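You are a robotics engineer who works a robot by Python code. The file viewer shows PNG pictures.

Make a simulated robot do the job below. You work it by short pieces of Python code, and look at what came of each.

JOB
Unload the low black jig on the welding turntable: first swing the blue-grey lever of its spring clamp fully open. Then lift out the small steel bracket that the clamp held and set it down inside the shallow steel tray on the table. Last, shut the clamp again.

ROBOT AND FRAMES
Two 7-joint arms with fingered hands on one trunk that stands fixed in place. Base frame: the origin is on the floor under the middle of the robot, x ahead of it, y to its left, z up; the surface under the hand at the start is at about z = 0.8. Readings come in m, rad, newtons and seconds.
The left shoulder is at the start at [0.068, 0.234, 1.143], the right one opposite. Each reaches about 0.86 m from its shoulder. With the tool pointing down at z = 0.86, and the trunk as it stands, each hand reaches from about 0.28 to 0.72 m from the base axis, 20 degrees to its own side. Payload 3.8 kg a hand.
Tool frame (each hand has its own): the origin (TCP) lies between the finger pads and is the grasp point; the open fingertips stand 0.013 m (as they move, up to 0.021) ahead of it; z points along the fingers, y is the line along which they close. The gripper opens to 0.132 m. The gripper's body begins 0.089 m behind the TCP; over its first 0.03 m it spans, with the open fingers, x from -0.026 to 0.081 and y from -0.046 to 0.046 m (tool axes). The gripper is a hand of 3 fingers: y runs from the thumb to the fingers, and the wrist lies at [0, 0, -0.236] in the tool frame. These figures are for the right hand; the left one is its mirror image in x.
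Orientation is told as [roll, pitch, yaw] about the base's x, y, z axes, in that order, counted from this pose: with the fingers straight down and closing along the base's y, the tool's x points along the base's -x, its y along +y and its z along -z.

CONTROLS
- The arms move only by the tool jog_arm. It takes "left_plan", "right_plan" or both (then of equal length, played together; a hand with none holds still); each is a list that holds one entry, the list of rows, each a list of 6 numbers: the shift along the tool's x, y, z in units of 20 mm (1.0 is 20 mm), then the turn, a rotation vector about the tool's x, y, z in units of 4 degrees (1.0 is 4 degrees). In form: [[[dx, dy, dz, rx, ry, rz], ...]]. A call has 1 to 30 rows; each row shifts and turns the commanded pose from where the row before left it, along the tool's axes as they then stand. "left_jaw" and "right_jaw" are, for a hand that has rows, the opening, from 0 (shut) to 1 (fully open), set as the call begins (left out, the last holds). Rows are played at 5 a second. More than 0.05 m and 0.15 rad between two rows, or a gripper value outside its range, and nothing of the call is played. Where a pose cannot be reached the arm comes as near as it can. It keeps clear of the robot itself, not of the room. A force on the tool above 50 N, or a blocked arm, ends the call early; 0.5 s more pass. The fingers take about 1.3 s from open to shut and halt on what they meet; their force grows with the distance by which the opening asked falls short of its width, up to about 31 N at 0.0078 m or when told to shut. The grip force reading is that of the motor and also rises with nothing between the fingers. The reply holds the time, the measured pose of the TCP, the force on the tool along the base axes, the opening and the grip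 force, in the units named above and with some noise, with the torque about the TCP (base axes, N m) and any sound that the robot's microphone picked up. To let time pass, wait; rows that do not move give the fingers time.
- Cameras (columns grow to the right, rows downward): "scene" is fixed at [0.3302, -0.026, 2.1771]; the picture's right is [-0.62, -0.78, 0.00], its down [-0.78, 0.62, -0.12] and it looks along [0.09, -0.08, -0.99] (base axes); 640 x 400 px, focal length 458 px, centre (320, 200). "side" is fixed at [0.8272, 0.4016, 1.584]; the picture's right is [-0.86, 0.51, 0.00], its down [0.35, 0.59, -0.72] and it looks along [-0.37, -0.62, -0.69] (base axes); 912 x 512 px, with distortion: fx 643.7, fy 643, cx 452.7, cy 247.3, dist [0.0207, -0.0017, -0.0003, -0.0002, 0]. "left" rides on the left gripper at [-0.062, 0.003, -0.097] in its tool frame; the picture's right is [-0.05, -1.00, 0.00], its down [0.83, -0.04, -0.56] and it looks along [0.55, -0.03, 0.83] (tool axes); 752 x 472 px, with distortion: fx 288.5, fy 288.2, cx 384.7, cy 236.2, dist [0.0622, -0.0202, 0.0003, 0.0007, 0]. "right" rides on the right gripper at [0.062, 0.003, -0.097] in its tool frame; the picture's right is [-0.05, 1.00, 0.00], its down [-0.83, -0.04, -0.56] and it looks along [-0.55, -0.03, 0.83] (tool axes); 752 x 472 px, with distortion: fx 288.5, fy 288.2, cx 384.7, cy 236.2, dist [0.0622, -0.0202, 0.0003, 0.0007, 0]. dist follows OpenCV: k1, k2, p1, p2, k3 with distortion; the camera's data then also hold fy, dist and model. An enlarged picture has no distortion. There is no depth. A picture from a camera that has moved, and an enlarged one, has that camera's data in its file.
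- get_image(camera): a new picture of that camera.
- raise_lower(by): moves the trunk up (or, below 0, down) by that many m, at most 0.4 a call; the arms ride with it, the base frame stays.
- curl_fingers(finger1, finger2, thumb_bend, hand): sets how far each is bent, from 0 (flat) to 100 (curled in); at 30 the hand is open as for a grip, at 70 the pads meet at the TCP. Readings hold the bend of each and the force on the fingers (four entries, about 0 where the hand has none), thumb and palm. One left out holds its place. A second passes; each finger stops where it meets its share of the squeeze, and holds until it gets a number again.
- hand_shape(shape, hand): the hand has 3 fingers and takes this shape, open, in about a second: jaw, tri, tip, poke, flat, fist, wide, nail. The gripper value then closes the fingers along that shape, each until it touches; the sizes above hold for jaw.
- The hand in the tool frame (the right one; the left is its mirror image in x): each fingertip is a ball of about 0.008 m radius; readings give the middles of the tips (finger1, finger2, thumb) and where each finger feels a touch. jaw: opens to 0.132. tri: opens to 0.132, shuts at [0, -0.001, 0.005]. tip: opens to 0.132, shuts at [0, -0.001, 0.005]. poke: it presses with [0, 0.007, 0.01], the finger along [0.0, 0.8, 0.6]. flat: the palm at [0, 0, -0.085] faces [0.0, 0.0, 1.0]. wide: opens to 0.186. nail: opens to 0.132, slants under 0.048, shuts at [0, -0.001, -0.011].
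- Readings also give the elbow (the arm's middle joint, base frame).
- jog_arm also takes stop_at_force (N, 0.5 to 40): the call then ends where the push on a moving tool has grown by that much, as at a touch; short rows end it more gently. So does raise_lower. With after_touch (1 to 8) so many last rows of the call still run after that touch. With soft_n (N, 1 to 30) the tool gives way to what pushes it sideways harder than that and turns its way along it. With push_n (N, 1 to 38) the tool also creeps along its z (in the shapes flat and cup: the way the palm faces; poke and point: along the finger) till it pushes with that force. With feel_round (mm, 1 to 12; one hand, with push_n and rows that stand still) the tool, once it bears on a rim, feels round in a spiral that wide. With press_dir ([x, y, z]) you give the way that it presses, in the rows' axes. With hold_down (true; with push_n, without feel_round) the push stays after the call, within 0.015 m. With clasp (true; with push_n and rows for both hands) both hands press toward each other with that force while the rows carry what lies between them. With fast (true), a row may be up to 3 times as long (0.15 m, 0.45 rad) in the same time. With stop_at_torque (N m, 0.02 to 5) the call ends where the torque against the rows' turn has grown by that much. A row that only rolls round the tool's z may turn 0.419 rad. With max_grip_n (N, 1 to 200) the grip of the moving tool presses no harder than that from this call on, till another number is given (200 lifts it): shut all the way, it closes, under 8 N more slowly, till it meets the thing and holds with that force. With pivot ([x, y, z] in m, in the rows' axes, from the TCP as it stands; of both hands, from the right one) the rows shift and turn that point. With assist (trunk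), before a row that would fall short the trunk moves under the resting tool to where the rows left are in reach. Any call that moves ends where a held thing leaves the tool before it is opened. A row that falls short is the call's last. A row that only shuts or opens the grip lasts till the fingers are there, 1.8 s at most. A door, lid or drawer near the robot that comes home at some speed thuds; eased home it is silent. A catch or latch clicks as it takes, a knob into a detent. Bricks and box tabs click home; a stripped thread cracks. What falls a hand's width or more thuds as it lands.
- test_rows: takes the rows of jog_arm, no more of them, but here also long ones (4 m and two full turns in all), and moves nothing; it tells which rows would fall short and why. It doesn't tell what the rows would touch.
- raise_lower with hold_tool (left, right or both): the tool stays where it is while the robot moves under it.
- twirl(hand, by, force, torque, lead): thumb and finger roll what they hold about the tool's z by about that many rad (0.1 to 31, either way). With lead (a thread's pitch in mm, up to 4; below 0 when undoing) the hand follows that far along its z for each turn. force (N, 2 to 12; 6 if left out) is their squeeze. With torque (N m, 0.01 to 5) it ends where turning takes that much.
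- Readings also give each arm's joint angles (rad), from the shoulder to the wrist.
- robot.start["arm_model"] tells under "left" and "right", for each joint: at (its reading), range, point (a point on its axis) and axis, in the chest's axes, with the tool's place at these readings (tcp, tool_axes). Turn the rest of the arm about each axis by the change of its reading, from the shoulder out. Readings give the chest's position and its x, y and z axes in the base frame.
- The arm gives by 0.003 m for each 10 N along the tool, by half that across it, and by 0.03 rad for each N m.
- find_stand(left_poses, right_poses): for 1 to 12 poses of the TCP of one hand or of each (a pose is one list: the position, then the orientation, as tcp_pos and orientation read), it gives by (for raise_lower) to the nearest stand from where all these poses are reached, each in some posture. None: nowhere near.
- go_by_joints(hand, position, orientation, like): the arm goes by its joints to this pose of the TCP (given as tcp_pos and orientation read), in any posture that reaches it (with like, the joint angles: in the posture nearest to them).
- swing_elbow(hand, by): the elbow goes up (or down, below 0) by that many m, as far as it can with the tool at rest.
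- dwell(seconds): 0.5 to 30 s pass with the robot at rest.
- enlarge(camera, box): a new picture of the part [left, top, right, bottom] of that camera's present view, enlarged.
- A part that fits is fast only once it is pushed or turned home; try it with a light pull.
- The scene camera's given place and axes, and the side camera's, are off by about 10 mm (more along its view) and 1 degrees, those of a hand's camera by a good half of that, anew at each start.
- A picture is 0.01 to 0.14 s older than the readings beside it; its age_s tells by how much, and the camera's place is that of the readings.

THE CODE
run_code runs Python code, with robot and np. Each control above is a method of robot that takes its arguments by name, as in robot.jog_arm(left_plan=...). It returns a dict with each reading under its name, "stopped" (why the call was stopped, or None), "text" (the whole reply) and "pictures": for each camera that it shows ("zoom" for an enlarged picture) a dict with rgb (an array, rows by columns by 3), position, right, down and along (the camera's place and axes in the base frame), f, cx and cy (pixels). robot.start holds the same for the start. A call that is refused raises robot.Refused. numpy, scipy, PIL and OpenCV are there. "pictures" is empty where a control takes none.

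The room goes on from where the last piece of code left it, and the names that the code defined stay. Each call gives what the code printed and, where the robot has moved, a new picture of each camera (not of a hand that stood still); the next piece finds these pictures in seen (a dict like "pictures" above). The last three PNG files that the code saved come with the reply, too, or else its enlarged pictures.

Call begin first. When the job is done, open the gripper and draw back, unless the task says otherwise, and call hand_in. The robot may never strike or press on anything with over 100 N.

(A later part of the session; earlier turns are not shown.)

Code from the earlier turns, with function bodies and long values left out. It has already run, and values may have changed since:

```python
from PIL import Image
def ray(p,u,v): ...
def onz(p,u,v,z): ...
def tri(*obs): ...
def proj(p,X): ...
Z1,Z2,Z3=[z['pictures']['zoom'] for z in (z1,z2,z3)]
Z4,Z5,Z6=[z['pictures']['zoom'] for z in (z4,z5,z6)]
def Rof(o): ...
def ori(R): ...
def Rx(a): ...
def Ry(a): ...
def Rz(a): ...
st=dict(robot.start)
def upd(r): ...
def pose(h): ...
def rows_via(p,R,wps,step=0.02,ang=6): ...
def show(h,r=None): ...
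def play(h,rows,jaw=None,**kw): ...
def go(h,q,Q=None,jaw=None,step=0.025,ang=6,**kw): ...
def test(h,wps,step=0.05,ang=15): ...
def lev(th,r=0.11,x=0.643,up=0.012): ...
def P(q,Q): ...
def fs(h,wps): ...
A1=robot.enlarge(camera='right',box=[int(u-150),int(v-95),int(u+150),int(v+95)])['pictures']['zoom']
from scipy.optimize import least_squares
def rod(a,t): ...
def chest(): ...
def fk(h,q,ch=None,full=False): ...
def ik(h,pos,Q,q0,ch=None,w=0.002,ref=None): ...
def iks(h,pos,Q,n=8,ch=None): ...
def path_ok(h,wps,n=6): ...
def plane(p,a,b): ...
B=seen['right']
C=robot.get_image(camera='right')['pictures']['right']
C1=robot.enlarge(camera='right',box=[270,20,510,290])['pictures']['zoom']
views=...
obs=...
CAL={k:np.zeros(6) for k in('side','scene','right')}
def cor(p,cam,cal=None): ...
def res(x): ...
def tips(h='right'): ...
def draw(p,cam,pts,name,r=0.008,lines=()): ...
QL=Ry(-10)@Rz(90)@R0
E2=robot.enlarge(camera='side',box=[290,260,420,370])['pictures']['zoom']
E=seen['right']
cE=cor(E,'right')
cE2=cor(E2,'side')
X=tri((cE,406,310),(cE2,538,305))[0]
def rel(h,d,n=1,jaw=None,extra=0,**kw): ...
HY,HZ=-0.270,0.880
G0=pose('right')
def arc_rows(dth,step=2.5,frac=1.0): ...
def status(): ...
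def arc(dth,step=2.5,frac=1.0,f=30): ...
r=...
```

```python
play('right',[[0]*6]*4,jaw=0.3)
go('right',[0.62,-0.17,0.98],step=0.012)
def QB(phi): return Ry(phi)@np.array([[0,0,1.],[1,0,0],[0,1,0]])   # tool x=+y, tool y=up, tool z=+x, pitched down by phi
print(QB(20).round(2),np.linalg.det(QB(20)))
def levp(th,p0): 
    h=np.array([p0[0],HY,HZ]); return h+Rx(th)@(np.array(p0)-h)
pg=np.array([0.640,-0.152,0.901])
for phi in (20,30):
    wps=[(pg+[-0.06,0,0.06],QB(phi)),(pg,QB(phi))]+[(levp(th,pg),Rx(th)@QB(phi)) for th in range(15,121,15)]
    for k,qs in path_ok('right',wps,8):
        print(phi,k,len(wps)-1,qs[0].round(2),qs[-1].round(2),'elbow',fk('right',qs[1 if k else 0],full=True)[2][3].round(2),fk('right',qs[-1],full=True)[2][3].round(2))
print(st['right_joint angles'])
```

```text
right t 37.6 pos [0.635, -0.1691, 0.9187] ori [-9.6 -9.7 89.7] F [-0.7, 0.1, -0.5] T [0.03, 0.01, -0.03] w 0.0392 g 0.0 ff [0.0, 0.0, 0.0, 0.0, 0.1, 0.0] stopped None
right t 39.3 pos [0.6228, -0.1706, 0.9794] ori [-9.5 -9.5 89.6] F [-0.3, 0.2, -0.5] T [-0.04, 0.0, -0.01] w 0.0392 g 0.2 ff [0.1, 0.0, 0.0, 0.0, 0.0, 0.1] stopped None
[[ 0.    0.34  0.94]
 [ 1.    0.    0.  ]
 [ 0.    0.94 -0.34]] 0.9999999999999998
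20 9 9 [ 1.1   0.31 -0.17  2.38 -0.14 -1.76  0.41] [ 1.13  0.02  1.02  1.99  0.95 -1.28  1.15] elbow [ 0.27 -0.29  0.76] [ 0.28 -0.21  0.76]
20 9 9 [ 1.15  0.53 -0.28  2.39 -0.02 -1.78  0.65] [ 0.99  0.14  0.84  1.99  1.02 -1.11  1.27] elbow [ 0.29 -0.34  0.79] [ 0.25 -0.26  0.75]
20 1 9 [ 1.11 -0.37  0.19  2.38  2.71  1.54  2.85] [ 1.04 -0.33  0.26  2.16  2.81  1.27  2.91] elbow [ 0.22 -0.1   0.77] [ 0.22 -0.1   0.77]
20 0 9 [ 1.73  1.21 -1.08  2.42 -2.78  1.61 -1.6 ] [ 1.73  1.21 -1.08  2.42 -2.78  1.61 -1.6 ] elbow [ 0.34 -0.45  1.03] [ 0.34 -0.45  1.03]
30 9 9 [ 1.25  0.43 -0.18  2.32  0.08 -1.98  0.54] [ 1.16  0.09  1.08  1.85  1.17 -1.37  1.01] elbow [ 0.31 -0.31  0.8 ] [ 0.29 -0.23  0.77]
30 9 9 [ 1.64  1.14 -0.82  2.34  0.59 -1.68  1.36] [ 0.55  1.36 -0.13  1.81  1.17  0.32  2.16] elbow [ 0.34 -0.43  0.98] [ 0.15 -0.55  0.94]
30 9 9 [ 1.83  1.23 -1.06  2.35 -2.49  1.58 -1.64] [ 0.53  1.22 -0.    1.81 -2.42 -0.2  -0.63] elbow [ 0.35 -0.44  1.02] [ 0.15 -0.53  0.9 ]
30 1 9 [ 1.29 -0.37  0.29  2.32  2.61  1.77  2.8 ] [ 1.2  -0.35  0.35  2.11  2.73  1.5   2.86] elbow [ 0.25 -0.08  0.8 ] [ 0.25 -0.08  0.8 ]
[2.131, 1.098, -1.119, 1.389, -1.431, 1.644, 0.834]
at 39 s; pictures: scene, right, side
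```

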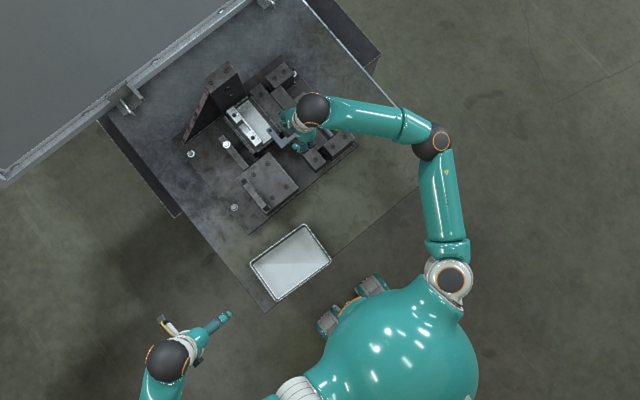

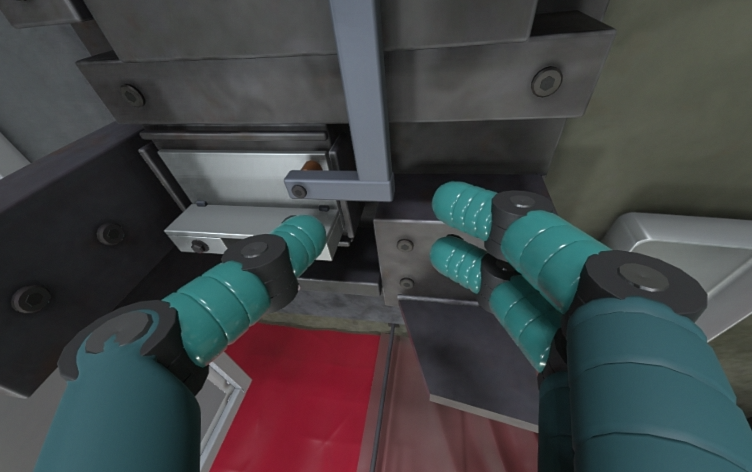

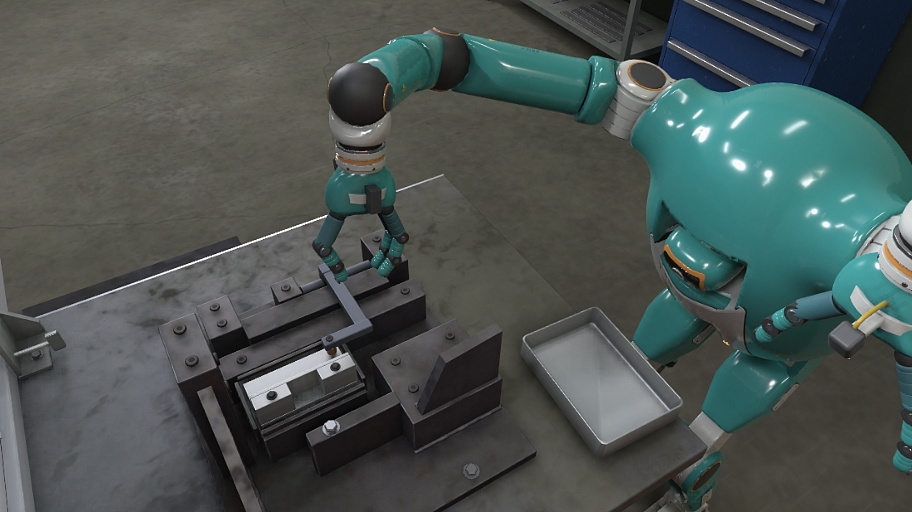

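```python
ch0=(np.array(robot.start['chest position']),np.array(robot.start['chest axes']).T)
for phi in (20,25):
  wps=[(pg+[-0.07,0,0.07],QB(phi)),(pg,QB(phi))]+[(levp(th,pg),Rx(th)@QB(phi)) for th in range(15,121,15)]
  for seed in ([1.64,1.14,-0.82,2.34,0.59,-1.68,1.36],[1.83,1.23,-1.06,2.35,-2.49,1.58,-1.64],[1.2,0.7,-0.4,2.2,0.2,-1.5,0.8]):
    q=np.array(seed); print(phi,seed)
    for i,(p,Q) in enumerate(wps):
        q,e=ik('right',p,Q,q,ch0,w=0.003)
        if i in(0,1,3,5,7,9): print('  ',q.round(2),round(e,4),fk('right',q,ch0,full=True)[2][3].round(2))
```

```text
20 [1.64, 1.14, -0.82, 2.34, 0.59, -1.68, 1.36]
   [ 1.3   1.05 -1.09  2.3   0.07 -1.52  1.52] 0.0001 [ 0.3  -0.45  1.05]
   [ 1.26  0.95 -1.16  1.97 -0.05 -1.26  1.56] 0.0 [ 0.3  -0.43  1.02]
   [ 1.12  1.12 -0.9   2.06  0.06 -0.98  1.9 ] 0.0 [ 0.26 -0.47  1.03]
   [ 0.85  1.21 -0.57  2.04  0.09 -0.62  2.28] 0.0 [ 0.21 -0.51  1.02]
   [ 0.56  1.07 -0.22  1.91  0.14 -0.26  2.51] 0.0 [ 0.15 -0.51  0.97]
   [ 0.44  0.87 -0.06  1.72  0.28  0.05  2.66] 0.0 [ 0.13 -0.48  0.91]
20 [1.83, 1.23, -1.06, 2.35, -2.49, 1.58, -1.64]
   [ 2.52  0.72 -2.54  2.28 -2.83  1.31 -0.46] 0.0056 [ 0.33 -0.27  1.32]
   [ 2.32  0.59 -2.54  1.93 -2.83  1.18 -0.45] 0.0144 [ 0.37 -0.25  1.26]
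   [ 0.76  0.62 -0.19  2.02 -2.83  1.03 -2.12] 0.0174 [ 0.22 -0.39  0.89]
   [ 0.65  0.54  0.05  2.02 -2.64  0.86 -1.94] 0.0 [ 0.19 -0.38  0.86]
   [ 0.56  0.52  0.24  1.91 -2.22  0.63 -1.9 ] 0.0 [ 0.16 -0.39  0.85]
   [ 0.52  0.39  0.39  1.72 -1.69  0.52 -2.07] 0.0001 [ 0.14 -0.36  0.83]
20 [1.2, 0.7, -0.4, 2.2, 0.2, -1.5, 0.8]
   [ 0.88  0.68 -0.54  2.29 -0.09 -1.51  0.95] 0.0 [ 0.25 -0.39  0.91]
   [ 0.87  0.64 -0.59  1.95 -0.16 -1.2   1.02] 0.0 [ 0.24 -0.38  0.9 ]
   [ 0.78  0.66 -0.31  2.04  0.13 -1.04  1.21] 0.0 [ 0.22 -0.4   0.9 ]
   [ 0.65  0.67 -0.04  2.02  0.46 -0.8   1.36] 0.0 [ 0.19 -0.42  0.88]
   [ 0.53  0.67  0.12  1.91  0.86 -0.5   1.44] 0.0 [ 0.15 -0.43  0.88]
   [ 0.48  0.53  0.26  1.72  1.55 -0.37  1.1 ] 0.0002 [ 0.13 -0.4   0.85]
25 [1.64, 1.14, -0.82, 2.34, 0.59, -1.68, 1.36]
   [ 1.33  1.06 -1.05  2.29  0.22 -1.52  1.49] 0.0 [ 0.3  -0.45  1.06]
   [ 1.29  0.96 -1.12  1.97  0.09 -1.26  1.49] 0.0 [ 0.31 -0.43  1.03]
   [ 1.13  1.14 -0.86  2.05  0.23 -0.93  1.8 ] 0.0 [ 0.26 -0.48  1.04]
   [ 0.84  1.24 -0.54  2.    0.29 -0.52  2.12] 0.0 [ 0.2  -0.51  1.03]
   [ 0.57  1.13 -0.25  1.85  0.4  -0.13  2.31] 0.0 [ 0.15 -0.52  0.98]
   [ 0.47  0.98 -0.17  1.64  0.55  0.23  2.48] 0.0 [ 0.13 -0.5   0.94]
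25 [1.83, 1.23, -1.06, 2.35, -2.49, 1.58, -1.64]
   [ 1.91  1.14 -1.72  2.3  -2.83  1.4  -1.21] 0.0012 [ 0.32 -0.42  1.19]
   [ 2.35  0.64 -2.54  1.94 -2.83  1.06 -0.5 ] 0.0073 [ 0.36 -0.26  1.27]
   [ 0.88  0.88 -0.44  2.03 -2.83  1.02 -1.79] 0.0029 [ 0.24 -0.44  0.95]
   [ 0.69  0.9  -0.16  1.99 -2.55  0.69 -1.64] 0.0 [ 0.19 -0.47  0.94]
   [ 0.54  0.97 -0.09  1.85 -2.14  0.25 -1.57] 0.0001 [ 0.15 -0.49  0.94]
   [ 0.53  1.13 -0.36  1.64 -2.06 -0.35 -1.07] 0.0001 [ 0.14 -0.52  0.98]
25 [1.2, 0.7, -0.4, 2.2, 0.2, -1.5, 0.8]
   [ 0.92  0.68 -0.51  2.28  0.03 -1.59  0.93] 0.0 [ 0.26 -0.39  0.92]
   [ 0.91  0.64 -0.57  1.95 -0.04 -1.27  0.96] 0.0 [ 0.26 -0.38  0.91]
   [ 0.8   0.67 -0.27  2.03  0.28 -1.09  1.12] 0.0 [ 0.23 -0.4   0.9 ]
   [ 0.67  0.67  0.01  1.99  0.66 -0.83  1.21] 0.0 [ 0.19 -0.42  0.89]
   [ 0.55  0.63  0.19  1.85  1.15 -0.57  1.14] 0.0001 [ 0.16 -0.42  0.87]
   [ 0.54  0.41  0.41  1.64  1.69 -0.6   0.85] 0.0001 [ 0.15 -0.36  0.84]
at 39 s; pictures: none, as the robot has not moved
```

```python
go('right',[0.52,-0.25,1.06],QL,step=0.03)
r=upd(robot.raise_lower(by=0.09)); show('right'); show('left'); print(st['chest position'],st['trunk travel left (down, up)'])
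tgt=np.array([0.57,-0.20,1.08])
q,e=ik('right',tgt,QB(20),np.array([1.3,1.05,-1.09,2.3,0.07,-1.52,1.52]));print(q.round(2),e)
q0=np.array(st['right_joint angles'])
for s in np.linspace(0,1,9):
    p,Q,pts=fk('right',q0+(q-q0)*s,full=True);print(p.round(3),Q[:,2].round(2),pts[3].round(2),pts[5].round(2))
```

```text
right t 40.9 pos [0.518, -0.2515, 1.0589] ori [-10.3  -0.3  90.1] F [0.3, 0.2, 0.7] T [0.01, -0.02, 0.02] w 0.0392 g 0.0 ff [0.0, 0.0, 0.0, 0.0, 0.1, 0.1] stopped None
right t 42.5 pos [0.5202, -0.2498, 1.1461] ori [-10.1  -0.1  90.2] F [0.2, -0.1, 0.2] T [-0.01, 0.01, 0.02] w 0.0392 g 0.0 ff [0.0, 0.0, 0.1, 0.1, 0.0, 0.0] stopped None
left t 42.5 pos [0.3602, 0.2993, 1.1894] ori [-0.1  0.1  0.1] F [-1.4, -1.0, 0.1] T [-0.03, -0.02, -0.02] w 0.1318 g 0.0 ff [0.0, 0.0, 0.0, 0.0, 0.0, 0.0] stopped None
[0.024, 0.0004, 1.1283] [-0.428, 0.054]
[ 1.44  1.31 -0.88  2.39  0.45 -1.46  1.43] 2.1174709291279378e-05
[ 0.52  -0.25   1.147] [ 0.18  0.   -0.98] [ 0.3  -0.44  1.23] [ 0.48 -0.25  1.38]
[ 0.514 -0.138  1.139] [ 0.18  0.43 -0.89] [ 0.3  -0.45  1.21] [ 0.47 -0.24  1.35]
[ 0.489 -0.046  1.171] [ 0.11  0.77 -0.63] [ 0.3  -0.45  1.2 ] [ 0.46 -0.23  1.32]
[0.473 0.007 1.227] [ 0.09  0.96 -0.26] [ 0.3  -0.46  1.19] [ 0.45 -0.22  1.29]
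[0.486 0.017 1.28 ] [0.22 0.97 0.09] [ 0.3  -0.46  1.18] [ 0.43 -0.21  1.26]
[ 0.527 -0.01   1.298] [0.47 0.84 0.28] [ 0.29 -0.47  1.16] [ 0.42 -0.21  1.23]
[ 0.575 -0.06   1.263] [0.76 0.61 0.24] [ 0.29 -0.48  1.15] [ 0.4  -0.2   1.21]
[ 0.597 -0.125  1.181] [ 0.95  0.32 -0.01] [ 0.28 -0.48  1.14] [ 0.37 -0.2   1.18]
[ 0.57 -0.2   1.08] [ 0.94 -0.   -0.34] [ 0.27 -0.49  1.13] [ 0.35 -0.2   1.16]
at 42 s; pictures: scene, right, left, side
```

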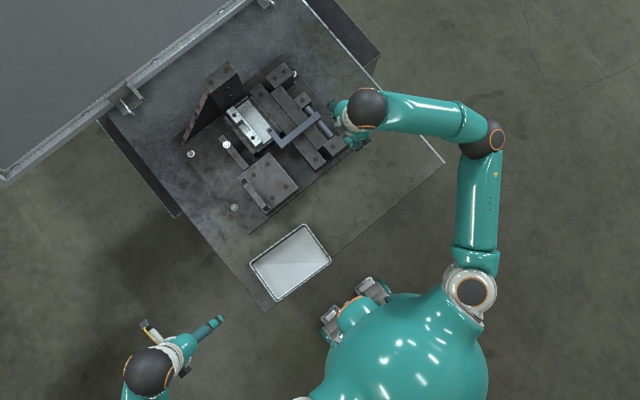

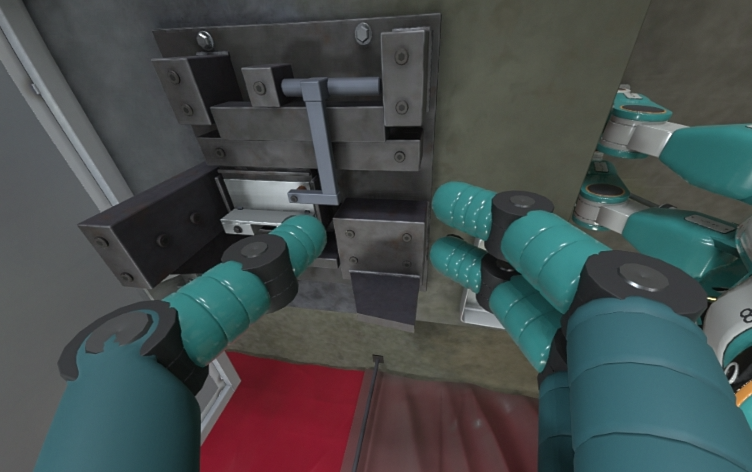

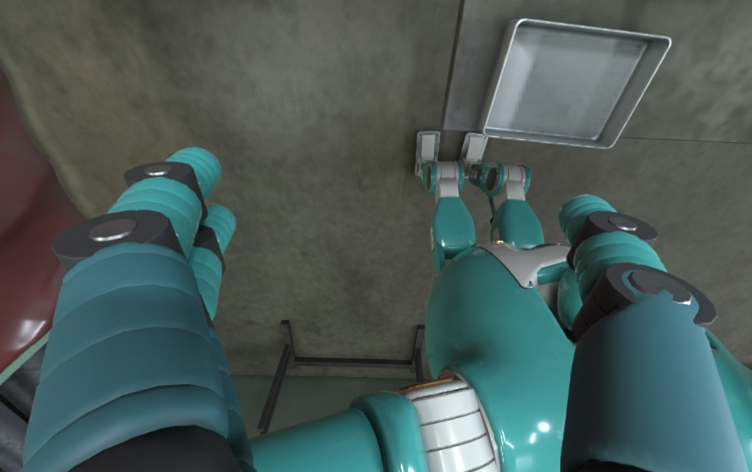

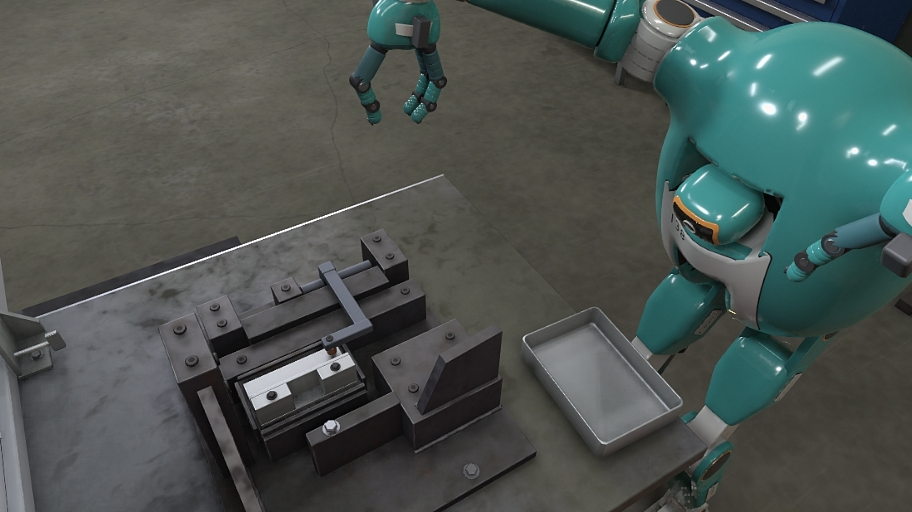

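```python
try:
    r=upd(robot.go_by_joints(hand='right',position=list(map(float,tgt)),orientation=list(map(float,ori(QB(20)))),like=list(map(float,q))))
except robot.Refused as e: print('refused',e)
show('right');print(st['right_joint angles'],st['right_elbow'],st['chest position'])
wps=[(pg+[-0.05,0.005,0.07],QB(20)),(pg+[-0.04,0,0.01],QB(20)),(pg,QB(20))]+[(levp(th,pg),Rx(th)@QB(20)) for th in range(15,121,15)]
r=test('right',wps)
```

```text
right t 47.8 pos [0.5696, -0.1993, 1.0804] ori [ 69.9   0.2 -90.1] F [-0.4, -0.6, 0.3] T [0.0, 0.0, 0.02] w 0.0393 g 0.0 ff [0.0, 0.1, 0.1, 0.0, 0.1, 0.0] stopped None
[1.457, 1.312, -0.913, 2.384, 0.447, -1.447, 1.449] [0.2709, -0.4867, 1.137] [0.0222, 0.0001, 1.1294]
14 every row is in reach
right fingertips at the last pose, as now bent (base frame): [[0.655, -0.375, 0.969], [0.655, -0.363, 0.949], [0.635, -0.323, 0.986]]
at 48 s; pictures: scene, right, side
```

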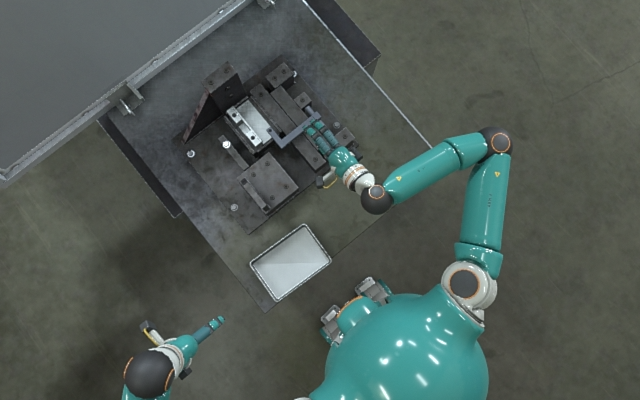

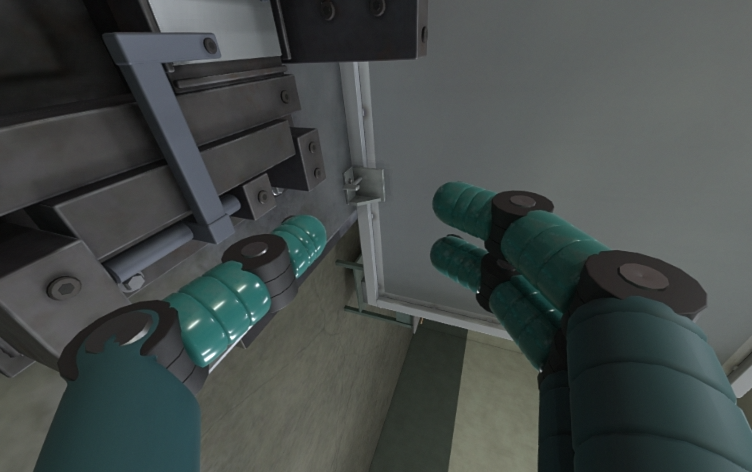

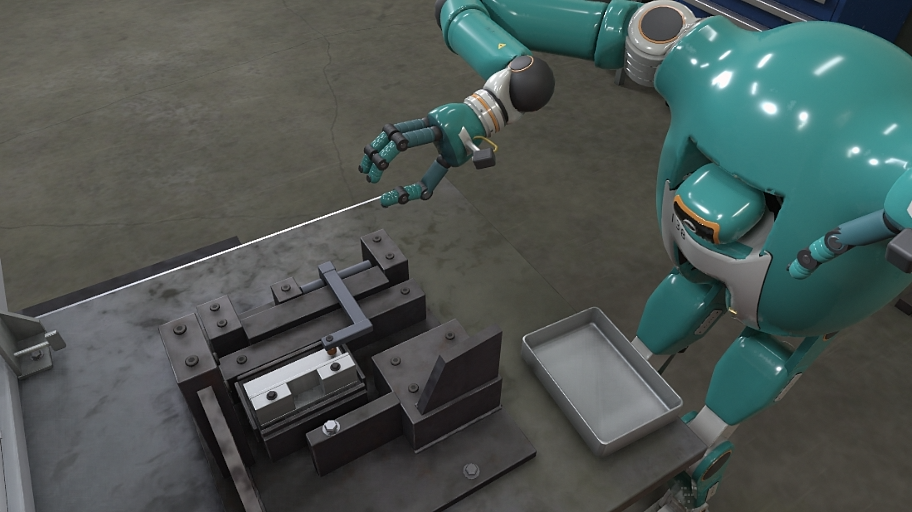

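```python
cmd={'right':(tgt.copy(),QB(20))}
def mv(wps,h='right',jaw=None,step=0.02,ang=6,hold=2,**kw):
    p,R=cmd[h]; wps=[(np.array(q,float),R if Q is None else Q) for q,Q in wps]
    st.pop(h+'_mean force',None); st.pop(h+'_touch',None)
    r=play(h,rows_via(p,R,wps,step,ang)+[[0]*6]*hold,jaw,**kw)
    if r['stopped'] or 'out of reach' in r['text']:
        cmd[h]=pose(h); print('!!',[l for l in r['text'].split('\n') if 'reach' in l or 'stopped' in l])
    else: cmd[h]=wps[-1]
    for l in r['text'].split('\n'):
        if 'sound' in l or 'heard' in l: print(l)
    return r
mv([([0.595,-0.149,1.0],None),([0.595,-0.149,0.95],None)],stop_at_force=6)
print(np.round(tips(),4),st['right_elbow'])
H2=robot.enlarge(camera='side',box=[290,220,490,390])['pictures']['zoom']
H3=robot.enlarge(camera='scene',box=[250,100,370,200])['pictures']['zoom']
```

```text
right t 54.2 pos [0.5938, -0.1487, 0.9499] ori [ 69.9   0.2 -90.1] F [-0.1, -0.5, -0.5] T [0.0, 0.0, -0.01] w 0.0393 g 0.1 ff [0.0, 0.1, 0.0, 0.0, 0.0, 0.0] stopped None
[[ 0.6077 -0.1377  0.9744]
 [ 0.6078 -0.1609  0.974 ]
 [ 0.588  -0.1487  0.9207]] [0.3035, -0.4409, 1.0431]
at 54 s; pictures: scene, right, side, 104_zoom.png, 105_zoom.png
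```

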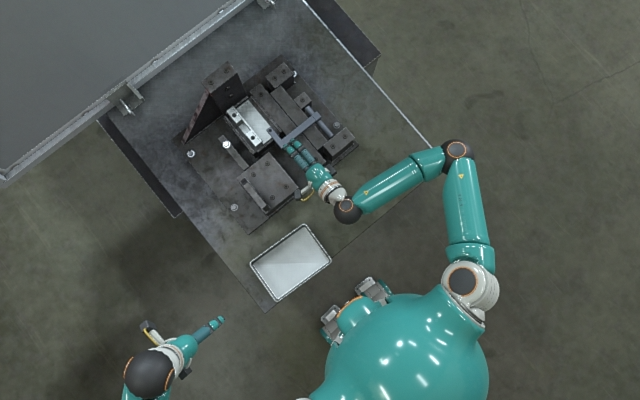

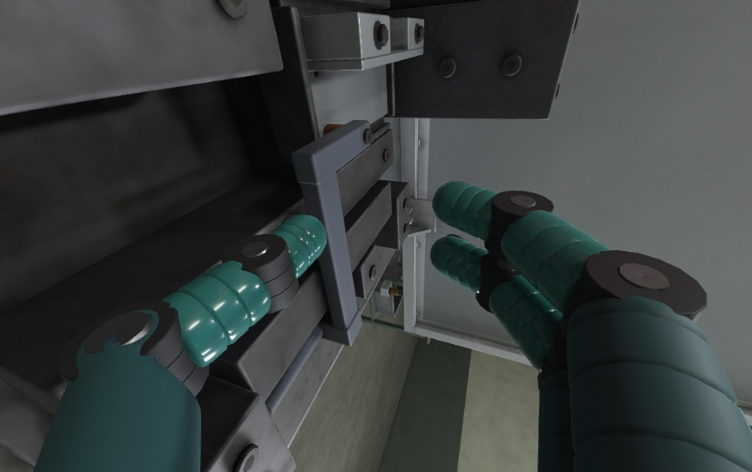

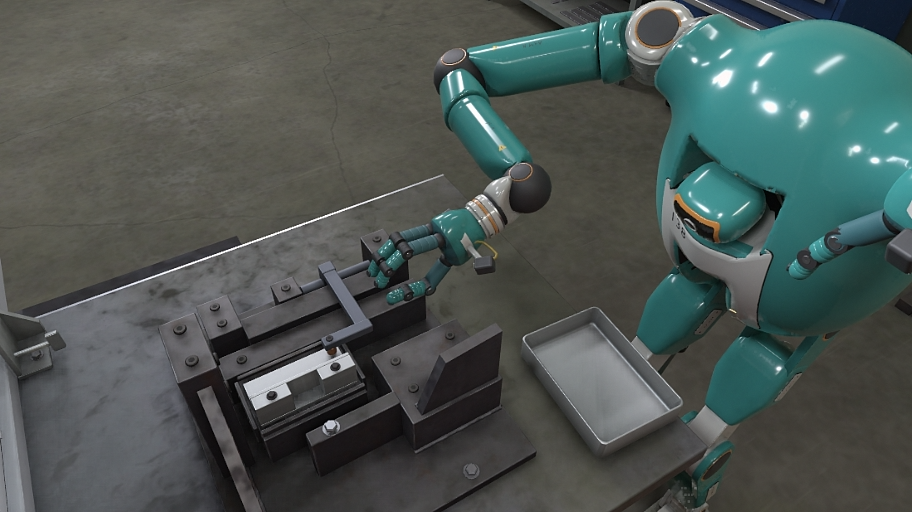

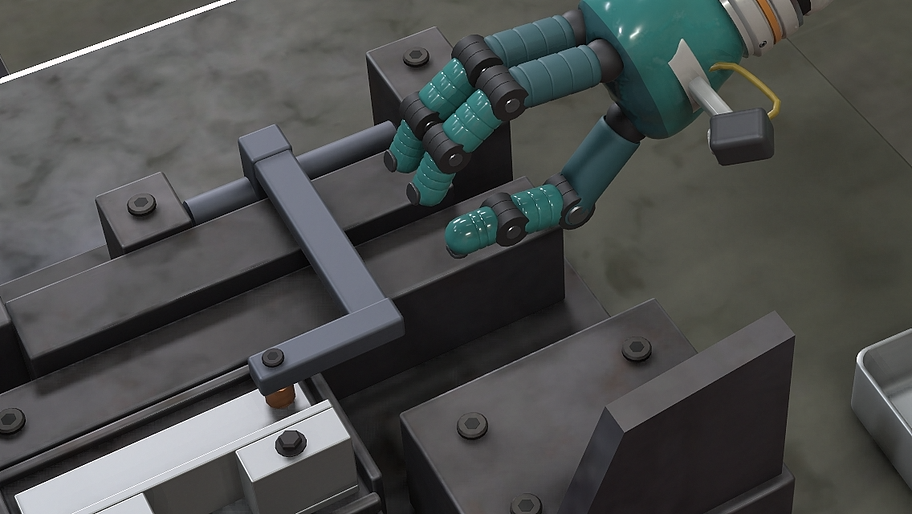

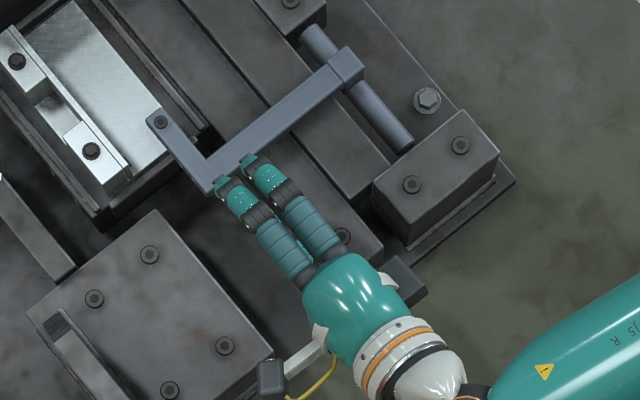

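```python
H=seen['right']; cH=cor(H,'right'); cH2=cor(H2,'side')
print('thumb',tri((cH,305,235),(cH2,464,236)),'f1',tri((cH,452,202),(cH2,428,189)),'elbow corner',tri((cH,309,152),(cH2,403,317)))
mv([([0.595,-0.150,0.903],None)],step=0.005,stop_at_force=4)
print(np.round(tips(),4),st['right_elbow'])
H2=robot.enlarge(camera='side',box=[300,250,500,400])['pictures']['zoom']
```

```text
thumb (array([ 0.5865, -0.1537,  0.9213]), [0.0032, 0.0032]) f1 (array([ 0.6075, -0.1422,  0.9756]), [0.0026, 0.0026]) elbow corner (array([ 0.6267, -0.1353,  0.9042]), [0.0053, 0.0053])
right t 56.8 pos [0.5958, -0.1495, 0.9027] ori [ 69.9   0.1 -90.1] F [0.2, 0.4, -1.5] T [0.04, 0.03, -0.03] w 0.0393 g 0.0 ff [0.0, 0.0, 0.0, 0.0, 0.1, 0.1] stopped None
[[ 0.6097 -0.1385  0.9272]
 [ 0.6098 -0.1617  0.9268]
 [ 0.59   -0.1495  0.8735]] [0.2949, -0.4342, 1.024]
at 57 s; pictures: scene, right, side, 108_zoom.png
```

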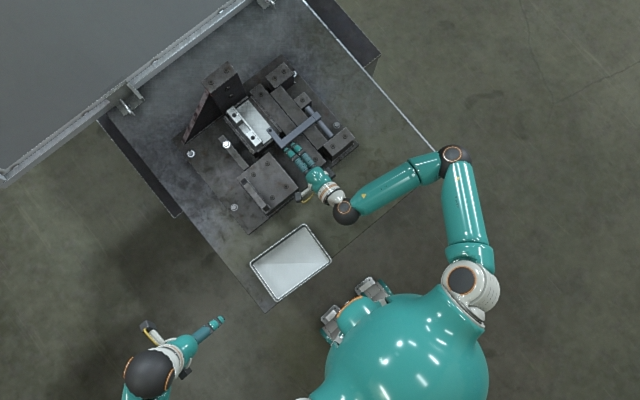

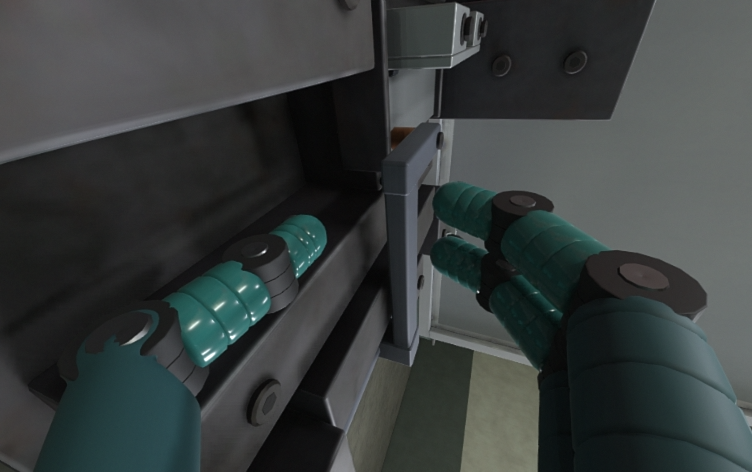

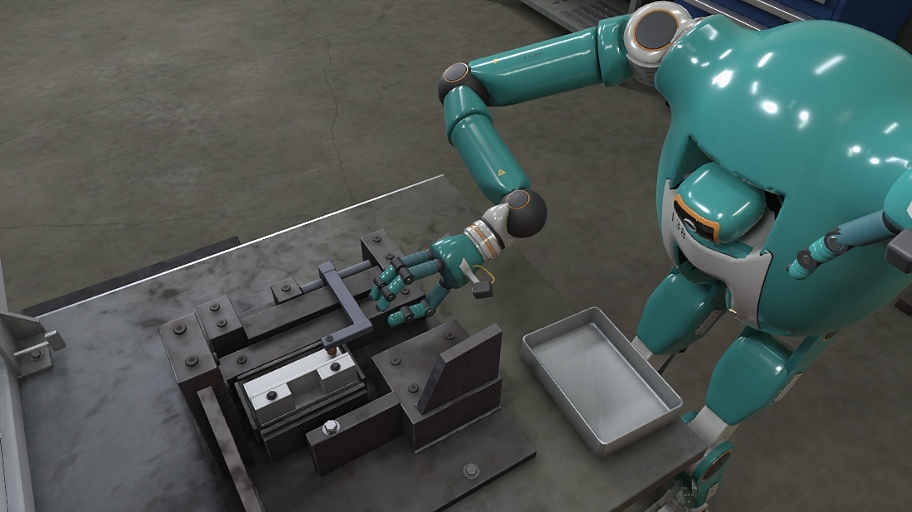

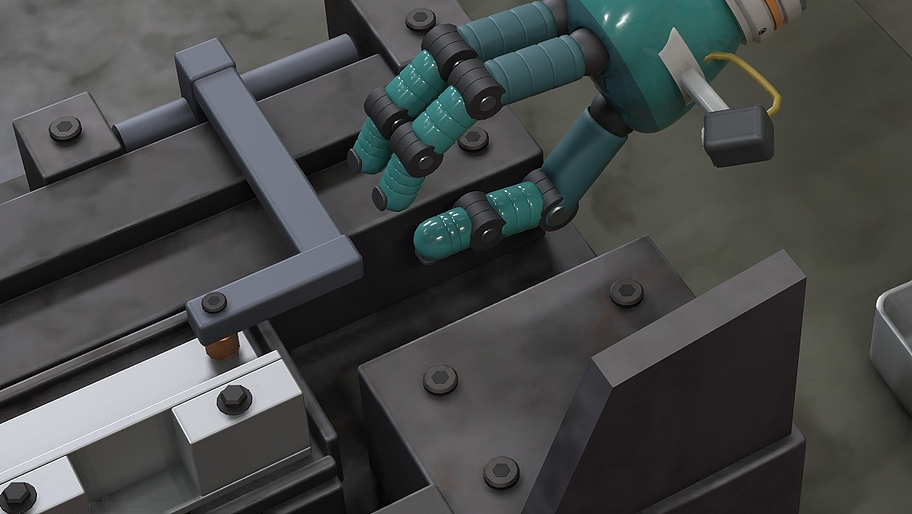

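```python
I=seen['right']
H2old=dict(cH2); 
for k in ('position','right','down','along'): H2old[k]=Z1[k]
views.update(H=(H,'right'),I=(I,'right'),E=(E,'right'),E2=(E2,'side'),H2o=(H2old,'side'),H2=(H2,'side'))
obs['pad'].update(H=(367,136)); obs['railf'].update(H=(387,156),E=(56,150)); obs['bear'].update(H=(373,272)); obs['nb2'].update(H=(246,461))
obs['railn'].update(I=(264,402),E=(665,154)); obs['bb1'].update(E=(421,359)); obs['bb3'].update(E=(419,406)); obs['bolta'].update(E=(264,372),H=(382,34)); obs['hex'].update(E=(254,402))
obs['elb']=dict(Z1=(567,226),A1=(466,166),C1=(408,372),E=(406,310),E2=(538,305),H=(309,152),H2o=(403,317),I=(404,166),H2=(362,258))
known=[('E2',(519,211),[0.6132,-0.1793,0.8938]),('E2',(552,258),[0.6136,-0.1549,0.8933]),('E2',(368,281),[0.6694,-0.1667,0.9053]),
('H2o',(464,236),[0.588,-0.1487,0.9207]),('H2o',(428,189),[0.6077,-0.1377,0.9744]),('H2',(433,240),[0.59,-0.1495,0.8735]),('H2',(396,196),[0.6097,-0.1385,0.9272]),
('I',(305,235),[0.59,-0.1495,0.8735]),('I',(452,202),[0.6097,-0.1385,0.9272]),('I',(449,255),[0.6098,-0.1617,0.9268])]
names=list(obs)
X0=np.array([tri(*[(views[v][0],*uv) for v,uv in obs[n].items()])[0] for n in names])
def res2(x):
    out=list(res(x)); cal={k:x[6*i:6*i+6] for i,k in enumerate(CAL)}
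    for v,uv,X in known:
        c=cor(*views[v],cal); sg=0.002*c['f']/((np.array(X)-c['position'])@c['along'])
        out+=list((proj(c,X)-uv)/sg)
    return np.array(out)
s=least_squares(res2,np.r_[np.zeros(18),X0.ravel()],x_scale=0.01,loss='soft_l1')
for i,k in enumerate(CAL): CAL[k]=s.x[6*i:6*i+6];print(k,CAL[k].round(4))
print('rms',np.sqrt(np.mean(s.fun[:-38]**2))*1.2,np.abs(s.fun[:-38]).max(),s.fun[-20:].round(1))
PT=dict(zip(names,s.x[18:].reshape(-1,3)))
for n in names: print(n,PT[n].round(4))
cZ1,cZ4=[cor(p,'side') for p in (Z1,Z4)]; cZ2,cZ5=[cor(p,'scene') for p in (Z2,Z5)]; cZ3,cZ6,cA1,cB,cC,cC1=[cor(p,'right') for p in (Z3,Z6,A1,B,C,C1)]
pl=[plane(cZ1,(418,149),(561,95)),plane(cA1,(165,45),(193,230)),plane(cZ2,(399,139),(466,217)),plane(cB,(245,118),(349,120))]
Am=np.array([n[1:] for n,c in pl]);b=np.array([c-n[0]*0.64 for n,c in pl]);print('shaft',np.linalg.lstsq(Am,b,rcond=None)[0].round(4))
```

```text
side [-0.0019 -0.0024 -0.0125  0.0019  0.0079 -0.0066]
scene [-0.0035 -0.0002  0.0074 -0.0014  0.005   0.0126]
right [ 0.0028 -0.0043  0.0113 -0.0047 -0.0007 -0.0055]
rms 0.9638863441001917 4.970760961520095 [ 0.8 -1.1  0.9 -0.1 -0.1 -0.5  0.9  0.1  1.  -0.3  0.6  0.1  0.3 -1.
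 -1.7  0.6 -0.5  0.7 -1.   0.4]
pad [ 0.6911 -0.1398  0.9064]
railn [ 0.5504 -0.1905  0.8774]
railf [ 0.8009 -0.1899  0.877 ]
bb1 [ 0.6255 -0.0755  0.8877]
bb3 [ 0.6256 -0.0255  0.8881]
bb2 [ 0.5401 -0.0753  0.8874]
bolta [ 0.7035 -0.0882  0.9144]
hex [ 0.7401 -0.0203  0.9001]
bear [ 0.706  -0.2702  0.8946]
nb1 [ 0.5449 -0.2953  0.8967]
nb2 [ 0.545  -0.2502  0.8969]
post1 [ 0.8534 -0.1398  1.0279]
post2 [ 0.8534 -0.0907  1.0275]
elb [ 0.6302 -0.133   0.9039]
shaft [-0.2684  0.8774]
at 57 s; pictures: none, as the robot has not moved
```

```python
HY,HZ=-0.2685,0.878
r=mv([([0.644,-0.1505,0.9005],None)],step=0.005,stop_at_force=4)
print(np.round(tips(),4))
J1=robot.get_image(camera='right')['pictures']['right']; Image.fromarray(J1['rgb']).save('a.png')
if not r['stopped']:
    r=play('right',[[0]*6]*8,jaw=0.0)
    print(np.round(tips(),4),st.get('right_touch'),st['right_fingertips'])
J2=robot.enlarge(camera='side',box=[300,270,460,390])['pictures']['zoom'];Image.fromarray(J2['rgb']).save('b.png')
```

```text
right t 59.4 pos [0.6446, -0.1517, 0.9003] ori [ 69.9   0.2 -90.1] F [-0.2, 0.2, -0.5] T [0.01, 0.02, -0.01] w 0.0393 g 0.0 ff [0.0, 0.0, 0.0, 0.1, 0.1, 0.1] stopped None
[[ 0.6585 -0.1407  0.9248]
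 [ 0.6586 -0.1639  0.9244]
 [ 0.6388 -0.1517  0.8711]]
right t 62.2 pos [0.6454, -0.1515, 0.9002] ori [ 70.4   0.2 -90. ] F [2.3, 0.3, 0.4] T [0.05, -0.13, 0.08] w 0.0105 g 31.3 ff [15.9, 12.4, 0.1, 0.0, 26.3, 0.0] stopped None
[[ 0.6539 -0.1403  0.9088]
 [ 0.6531 -0.1633  0.9071]
 [ 0.6441 -0.1512  0.8862]] [[0.0105, 0.0075, 0.0052], [-0.0121, 0.005, 0.0029], [0.0008, -0.0097, 0.0012]] [[0.0112, 0.0109, 0.0051], [-0.0118, 0.0091, 0.0049], [0.0002, -0.0136, 0.0035]]
at 62 s; pictures: scene, right, side, a.png, b.png
```

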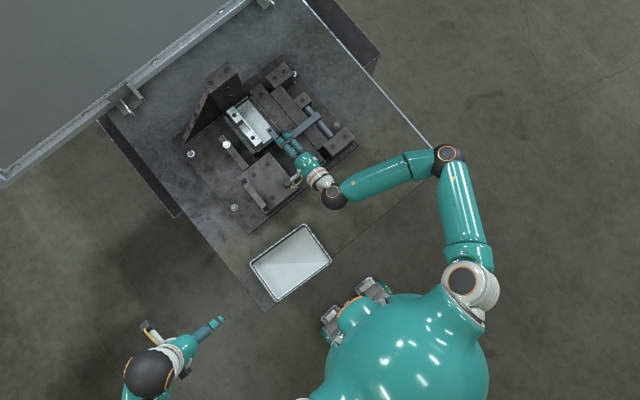

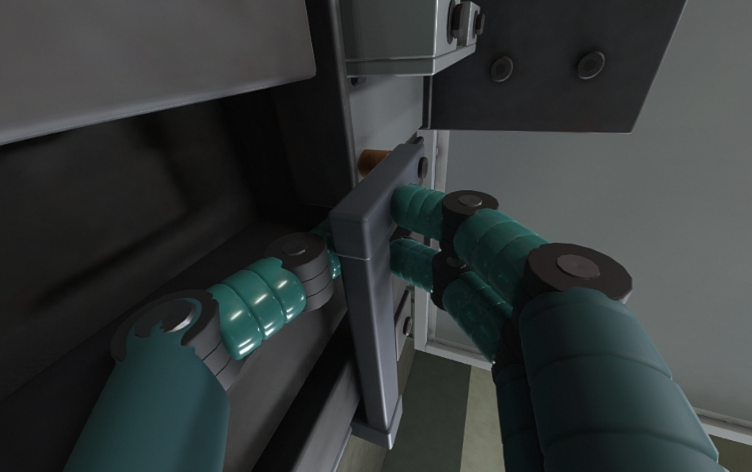

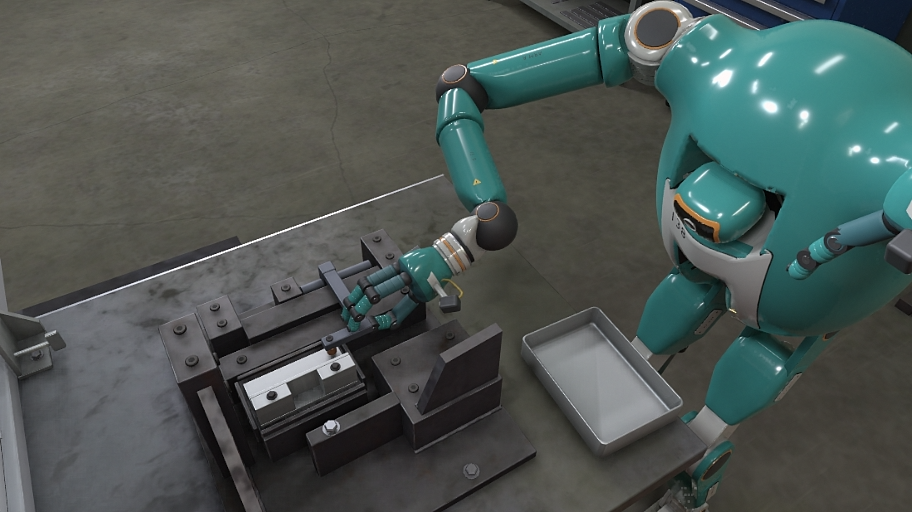

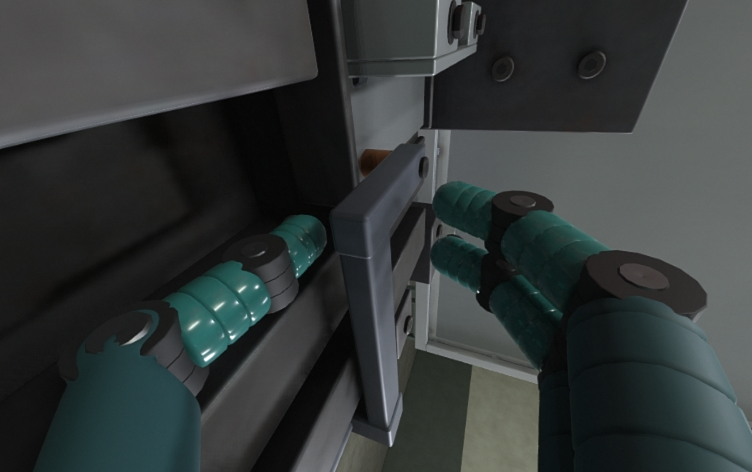

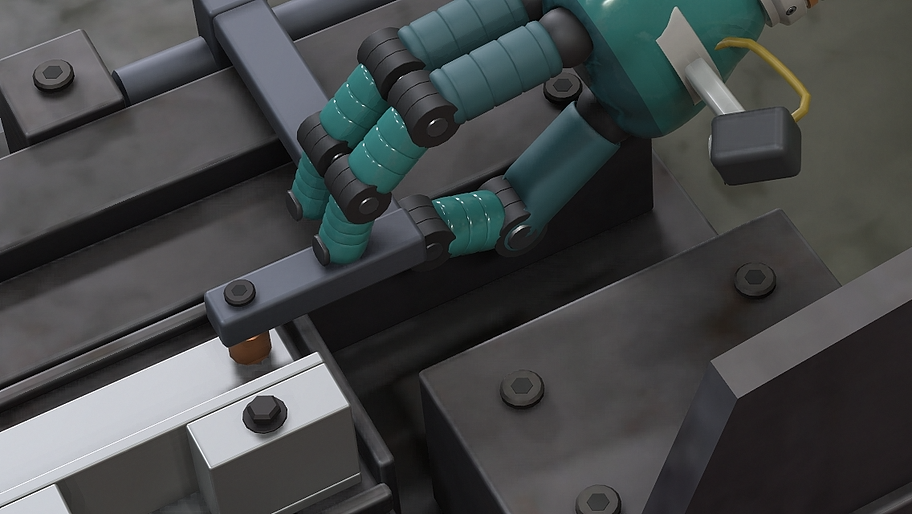

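```python
G0=cmd['right']; TH=0.
def status():
    p,R=pose('right'); v=p[1:]-[HY,HZ]; v0=G0[0][1:]-[HY,HZ]
    a=np.degrees(np.arctan2(v[1],v[0])-np.arctan2(v0[1],v0[0])); er=v/np.linalg.norm(v); et=np.array([-er[1],er[0]])
    F=np.array(st.get('right_mean force',st['right_ft_force']))
    print('   angle %.1f r %.4f  Fx %.1f Fr %.1f Ft %.1f'%(a,np.linalg.norm(v),F[0],F[1:]@er,F[1:]@et),'tips',st['right_fingertips'],'touch',st.get('right_touch'),'elbow',st['right_elbow'])
    return a,F[1:]@er,F[1:]@et
def arc(dth,step=2.5,f=30,hold=3):
    p,R=cmd['right']; n=int(np.ceil(abs(dth)/step))
    r=mv([(levp(dth*i/n,p),Rx(dth*i/n)@R) for i in range(1,n+1)],step=1,ang=30,hold=hold,stop_at_force=f)
    r['a']=status(); return r
for d in (4,4,4):
    r=arc(d,step=2)
    if r['stopped']: break
J2=robot.enlarge(camera='side',box=[290,250,450,380])['pictures']['zoom']
```

```text
right t 63.4 pos [0.6465, -0.1526, 0.902] ori [ 69.7   3.7 -89.8] F [5.2, 2.9, -8.2] T [-0.14, -0.13, 0.09] w 0.0103 g 31.1 ff [12.6, 12.4, 0.0, 0.1, 32.1, 0.1] stopped None
   angle 0.9 r 0.1184  Fx 6.0 Fr 1.0 Ft -9.5 tips [[0.0111, 0.0102, 0.0044], [-0.0118, 0.0091, 0.0049], [0.0007, -0.0151, 0.0031]] touch [[0.0114, 0.0045, 0.0074], [-0.0122, 0.0039, 0.0037], [0.0008, -0.0096, 0.0018]] elbow [0.3016, -0.4283, 1.0247]
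right t 64.6 pos [0.6462, -0.1537, 0.9051] ori [ 69.2   7.6 -89.7] F [6.9, 7.5, -17.4] T [-0.14, -0.13, 0.07] w 0.0098 g 31.4 ff [9.8, 11.2, 0.0, 0.0, 35.0, 0.1] stopped None
   angle 2.5 r 0.1180  Fx 6.4 Fr 1.4 Ft -18.6 tips [[0.0122, 0.0062, 0.0032], [-0.0115, 0.0071, 0.0035], [-0.0004, -0.0177, 0.0036]] touch [[0.0089, 0.0015, 0.0079], [-0.0111, 0.0029, 0.0035], [0.0017, -0.0134, 0.0025]] elbow [0.2975, -0.4362, 1.0254]
right t 65.8 pos [0.6455, -0.1557, 0.9088] ori [ 69.3  11.6 -89.7] F [7.2, 8.0, -22.5] T [-0.14, -0.27, -0.02] w 0.01 g 31.2 ff [6.8, 9.3, 0.0, 0.1, 38.2, 0.0] stopped None
   angle 4.5 r 0.1169  Fx 6.8 Fr 2.1 Ft -23.7 tips [[0.0112, 0.0002, 0.0001], [-0.0119, 0.0038, 0.0021], [-0.0003, -0.0218, 0.0056]] touch [[0.0081, -0.0025, 0.0083], [-0.0129, -0.0004, 0.0038], [0.001, -0.0184, 0.0042]] elbow [0.2942, -0.4418, 1.0276]
at 66 s; pictures: scene, right, side, 118_zoom.png
```

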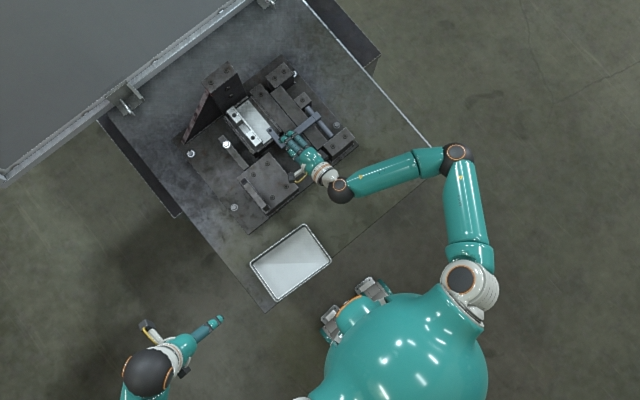

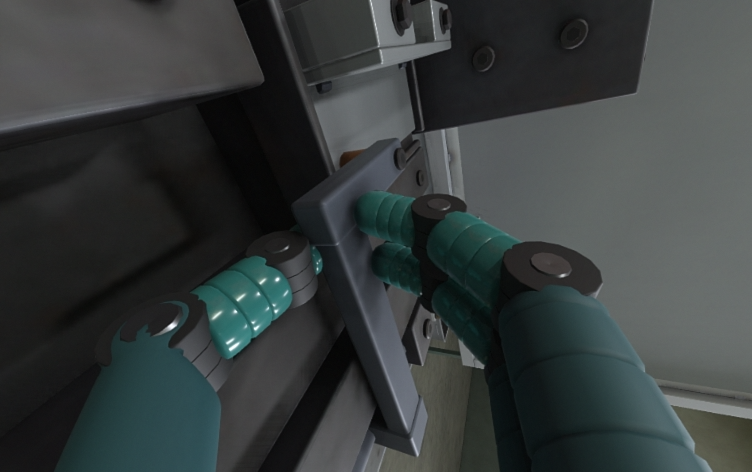

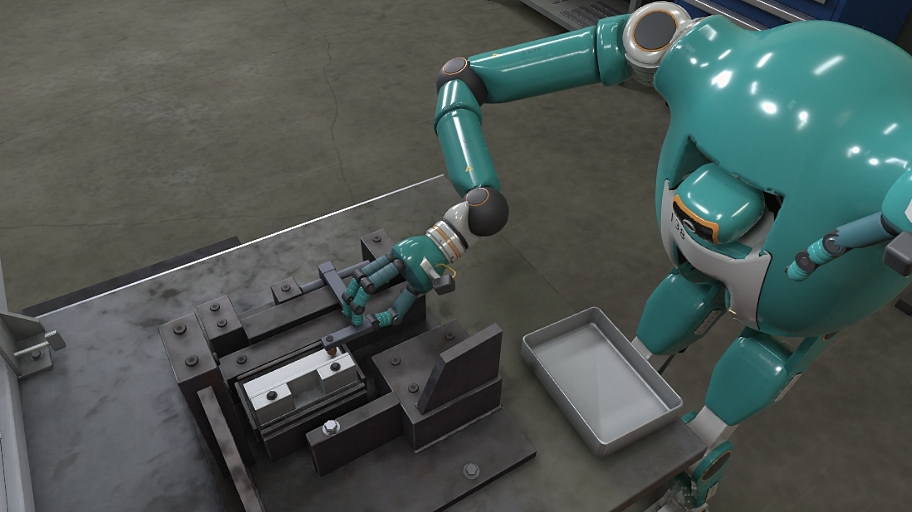

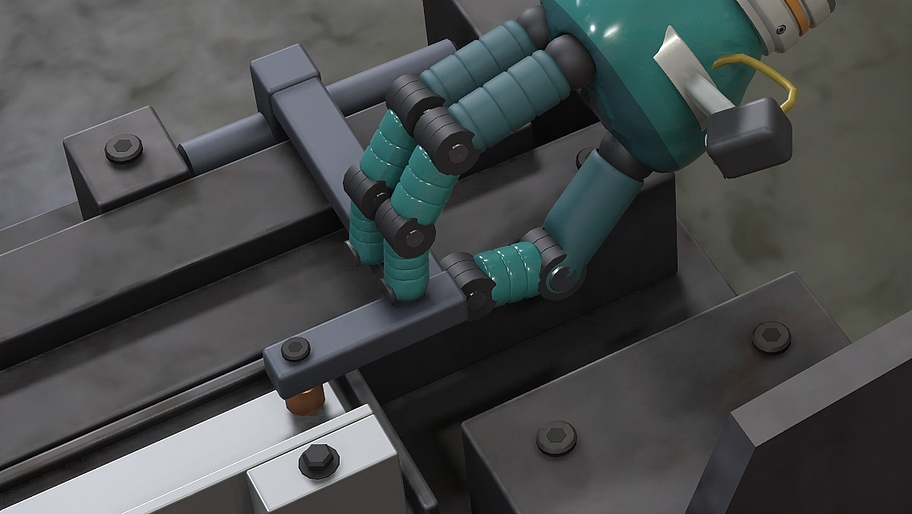

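```python
K1=robot.enlarge(camera='side',box=[305,315,385,375])['pictures']['zoom']
cK1=cor(K1,'side')
for n in ('pad','elb','bolta'): print(n,proj(cK1,PT[n]))
for th in (1,2,4): print(th,proj(cK1,levp(th,PT['pad'])))
draw(K1,'side',[PT['pad'],PT['bolta']],'a.png',r=0.004)
r=upd(robot.dwell(seconds=1)); show('right'); print([l for l in r['text'].split('\n') if not l.startswith('left')])
```

```text
pad [319.21862491 201.57221895]
elb [689.97855205  88.31601893]
bolta [371.56269789 437.39002204]
1 [316.17833171 190.39188873]
2 [313.03863571 179.04760442]
4 [306.46461411 155.88325973]
right t 66.8 pos [0.6455, -0.1557, 0.9088] ori [ 69.3  11.6 -89.7] F [6.5, 8.2, -20.2] T [-0.1, -0.21, -0.03] w 0.01 g 30.7 ff [7.2, 9.7, 0.0, 0.0, 38.1, 0.0] stopped None
['clock: 66.8', 'right_tcp_pos: [0.6455, -0.1557, 0.9088]', 'right_orientation: [1.209, 0.202, -1.566]', 'right_ft_force: [6.5, 8.2, -20.2]', 'right_mean force: [6.83, 7.68, -21.79]', 'right_ft_torque: [-0.1, -0.21, -0.03]', 'right_grip_width: 0.01', 'right_grasp_force: 30.7', 'right_shape: jaw', 'right_bend: [74.0, 72.0, 64.0]', 'right_finger forces: [7.2, 9.7, 0.0, 0.0, 38.1, 0.0]', 'right_fingertips: [[0.0112, 0.0002, 0.0001], [-0.0119, 0.0038, 0.0021], [-0.0003, -0.0218, 0.0056]]', 'right_touch: [[0.0075, -0.0033, 0.008], [-0.0128, -0.0012, 0.0041], [0.0013, -0.017, 0.0037]]', 'right_joint angles: [1.218, 1.002, -1.101, 1.979, -0.021, -1.133, 1.712]', 'right_elbow: [0.2952, -0.4432, 1.0258]', 'trunk travel left (down, up): [-0.428, 0.054]', 'chest position: [0.0249, 0.0008, 1.1315]', 'chest axes: [[0.9416, -0.0001, -0.3368], [0.0, 1.0, -0.0004], [0.3368, 0.0004, 0.9416]]']
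at 67 s; pictures: scene, side, a.png
```

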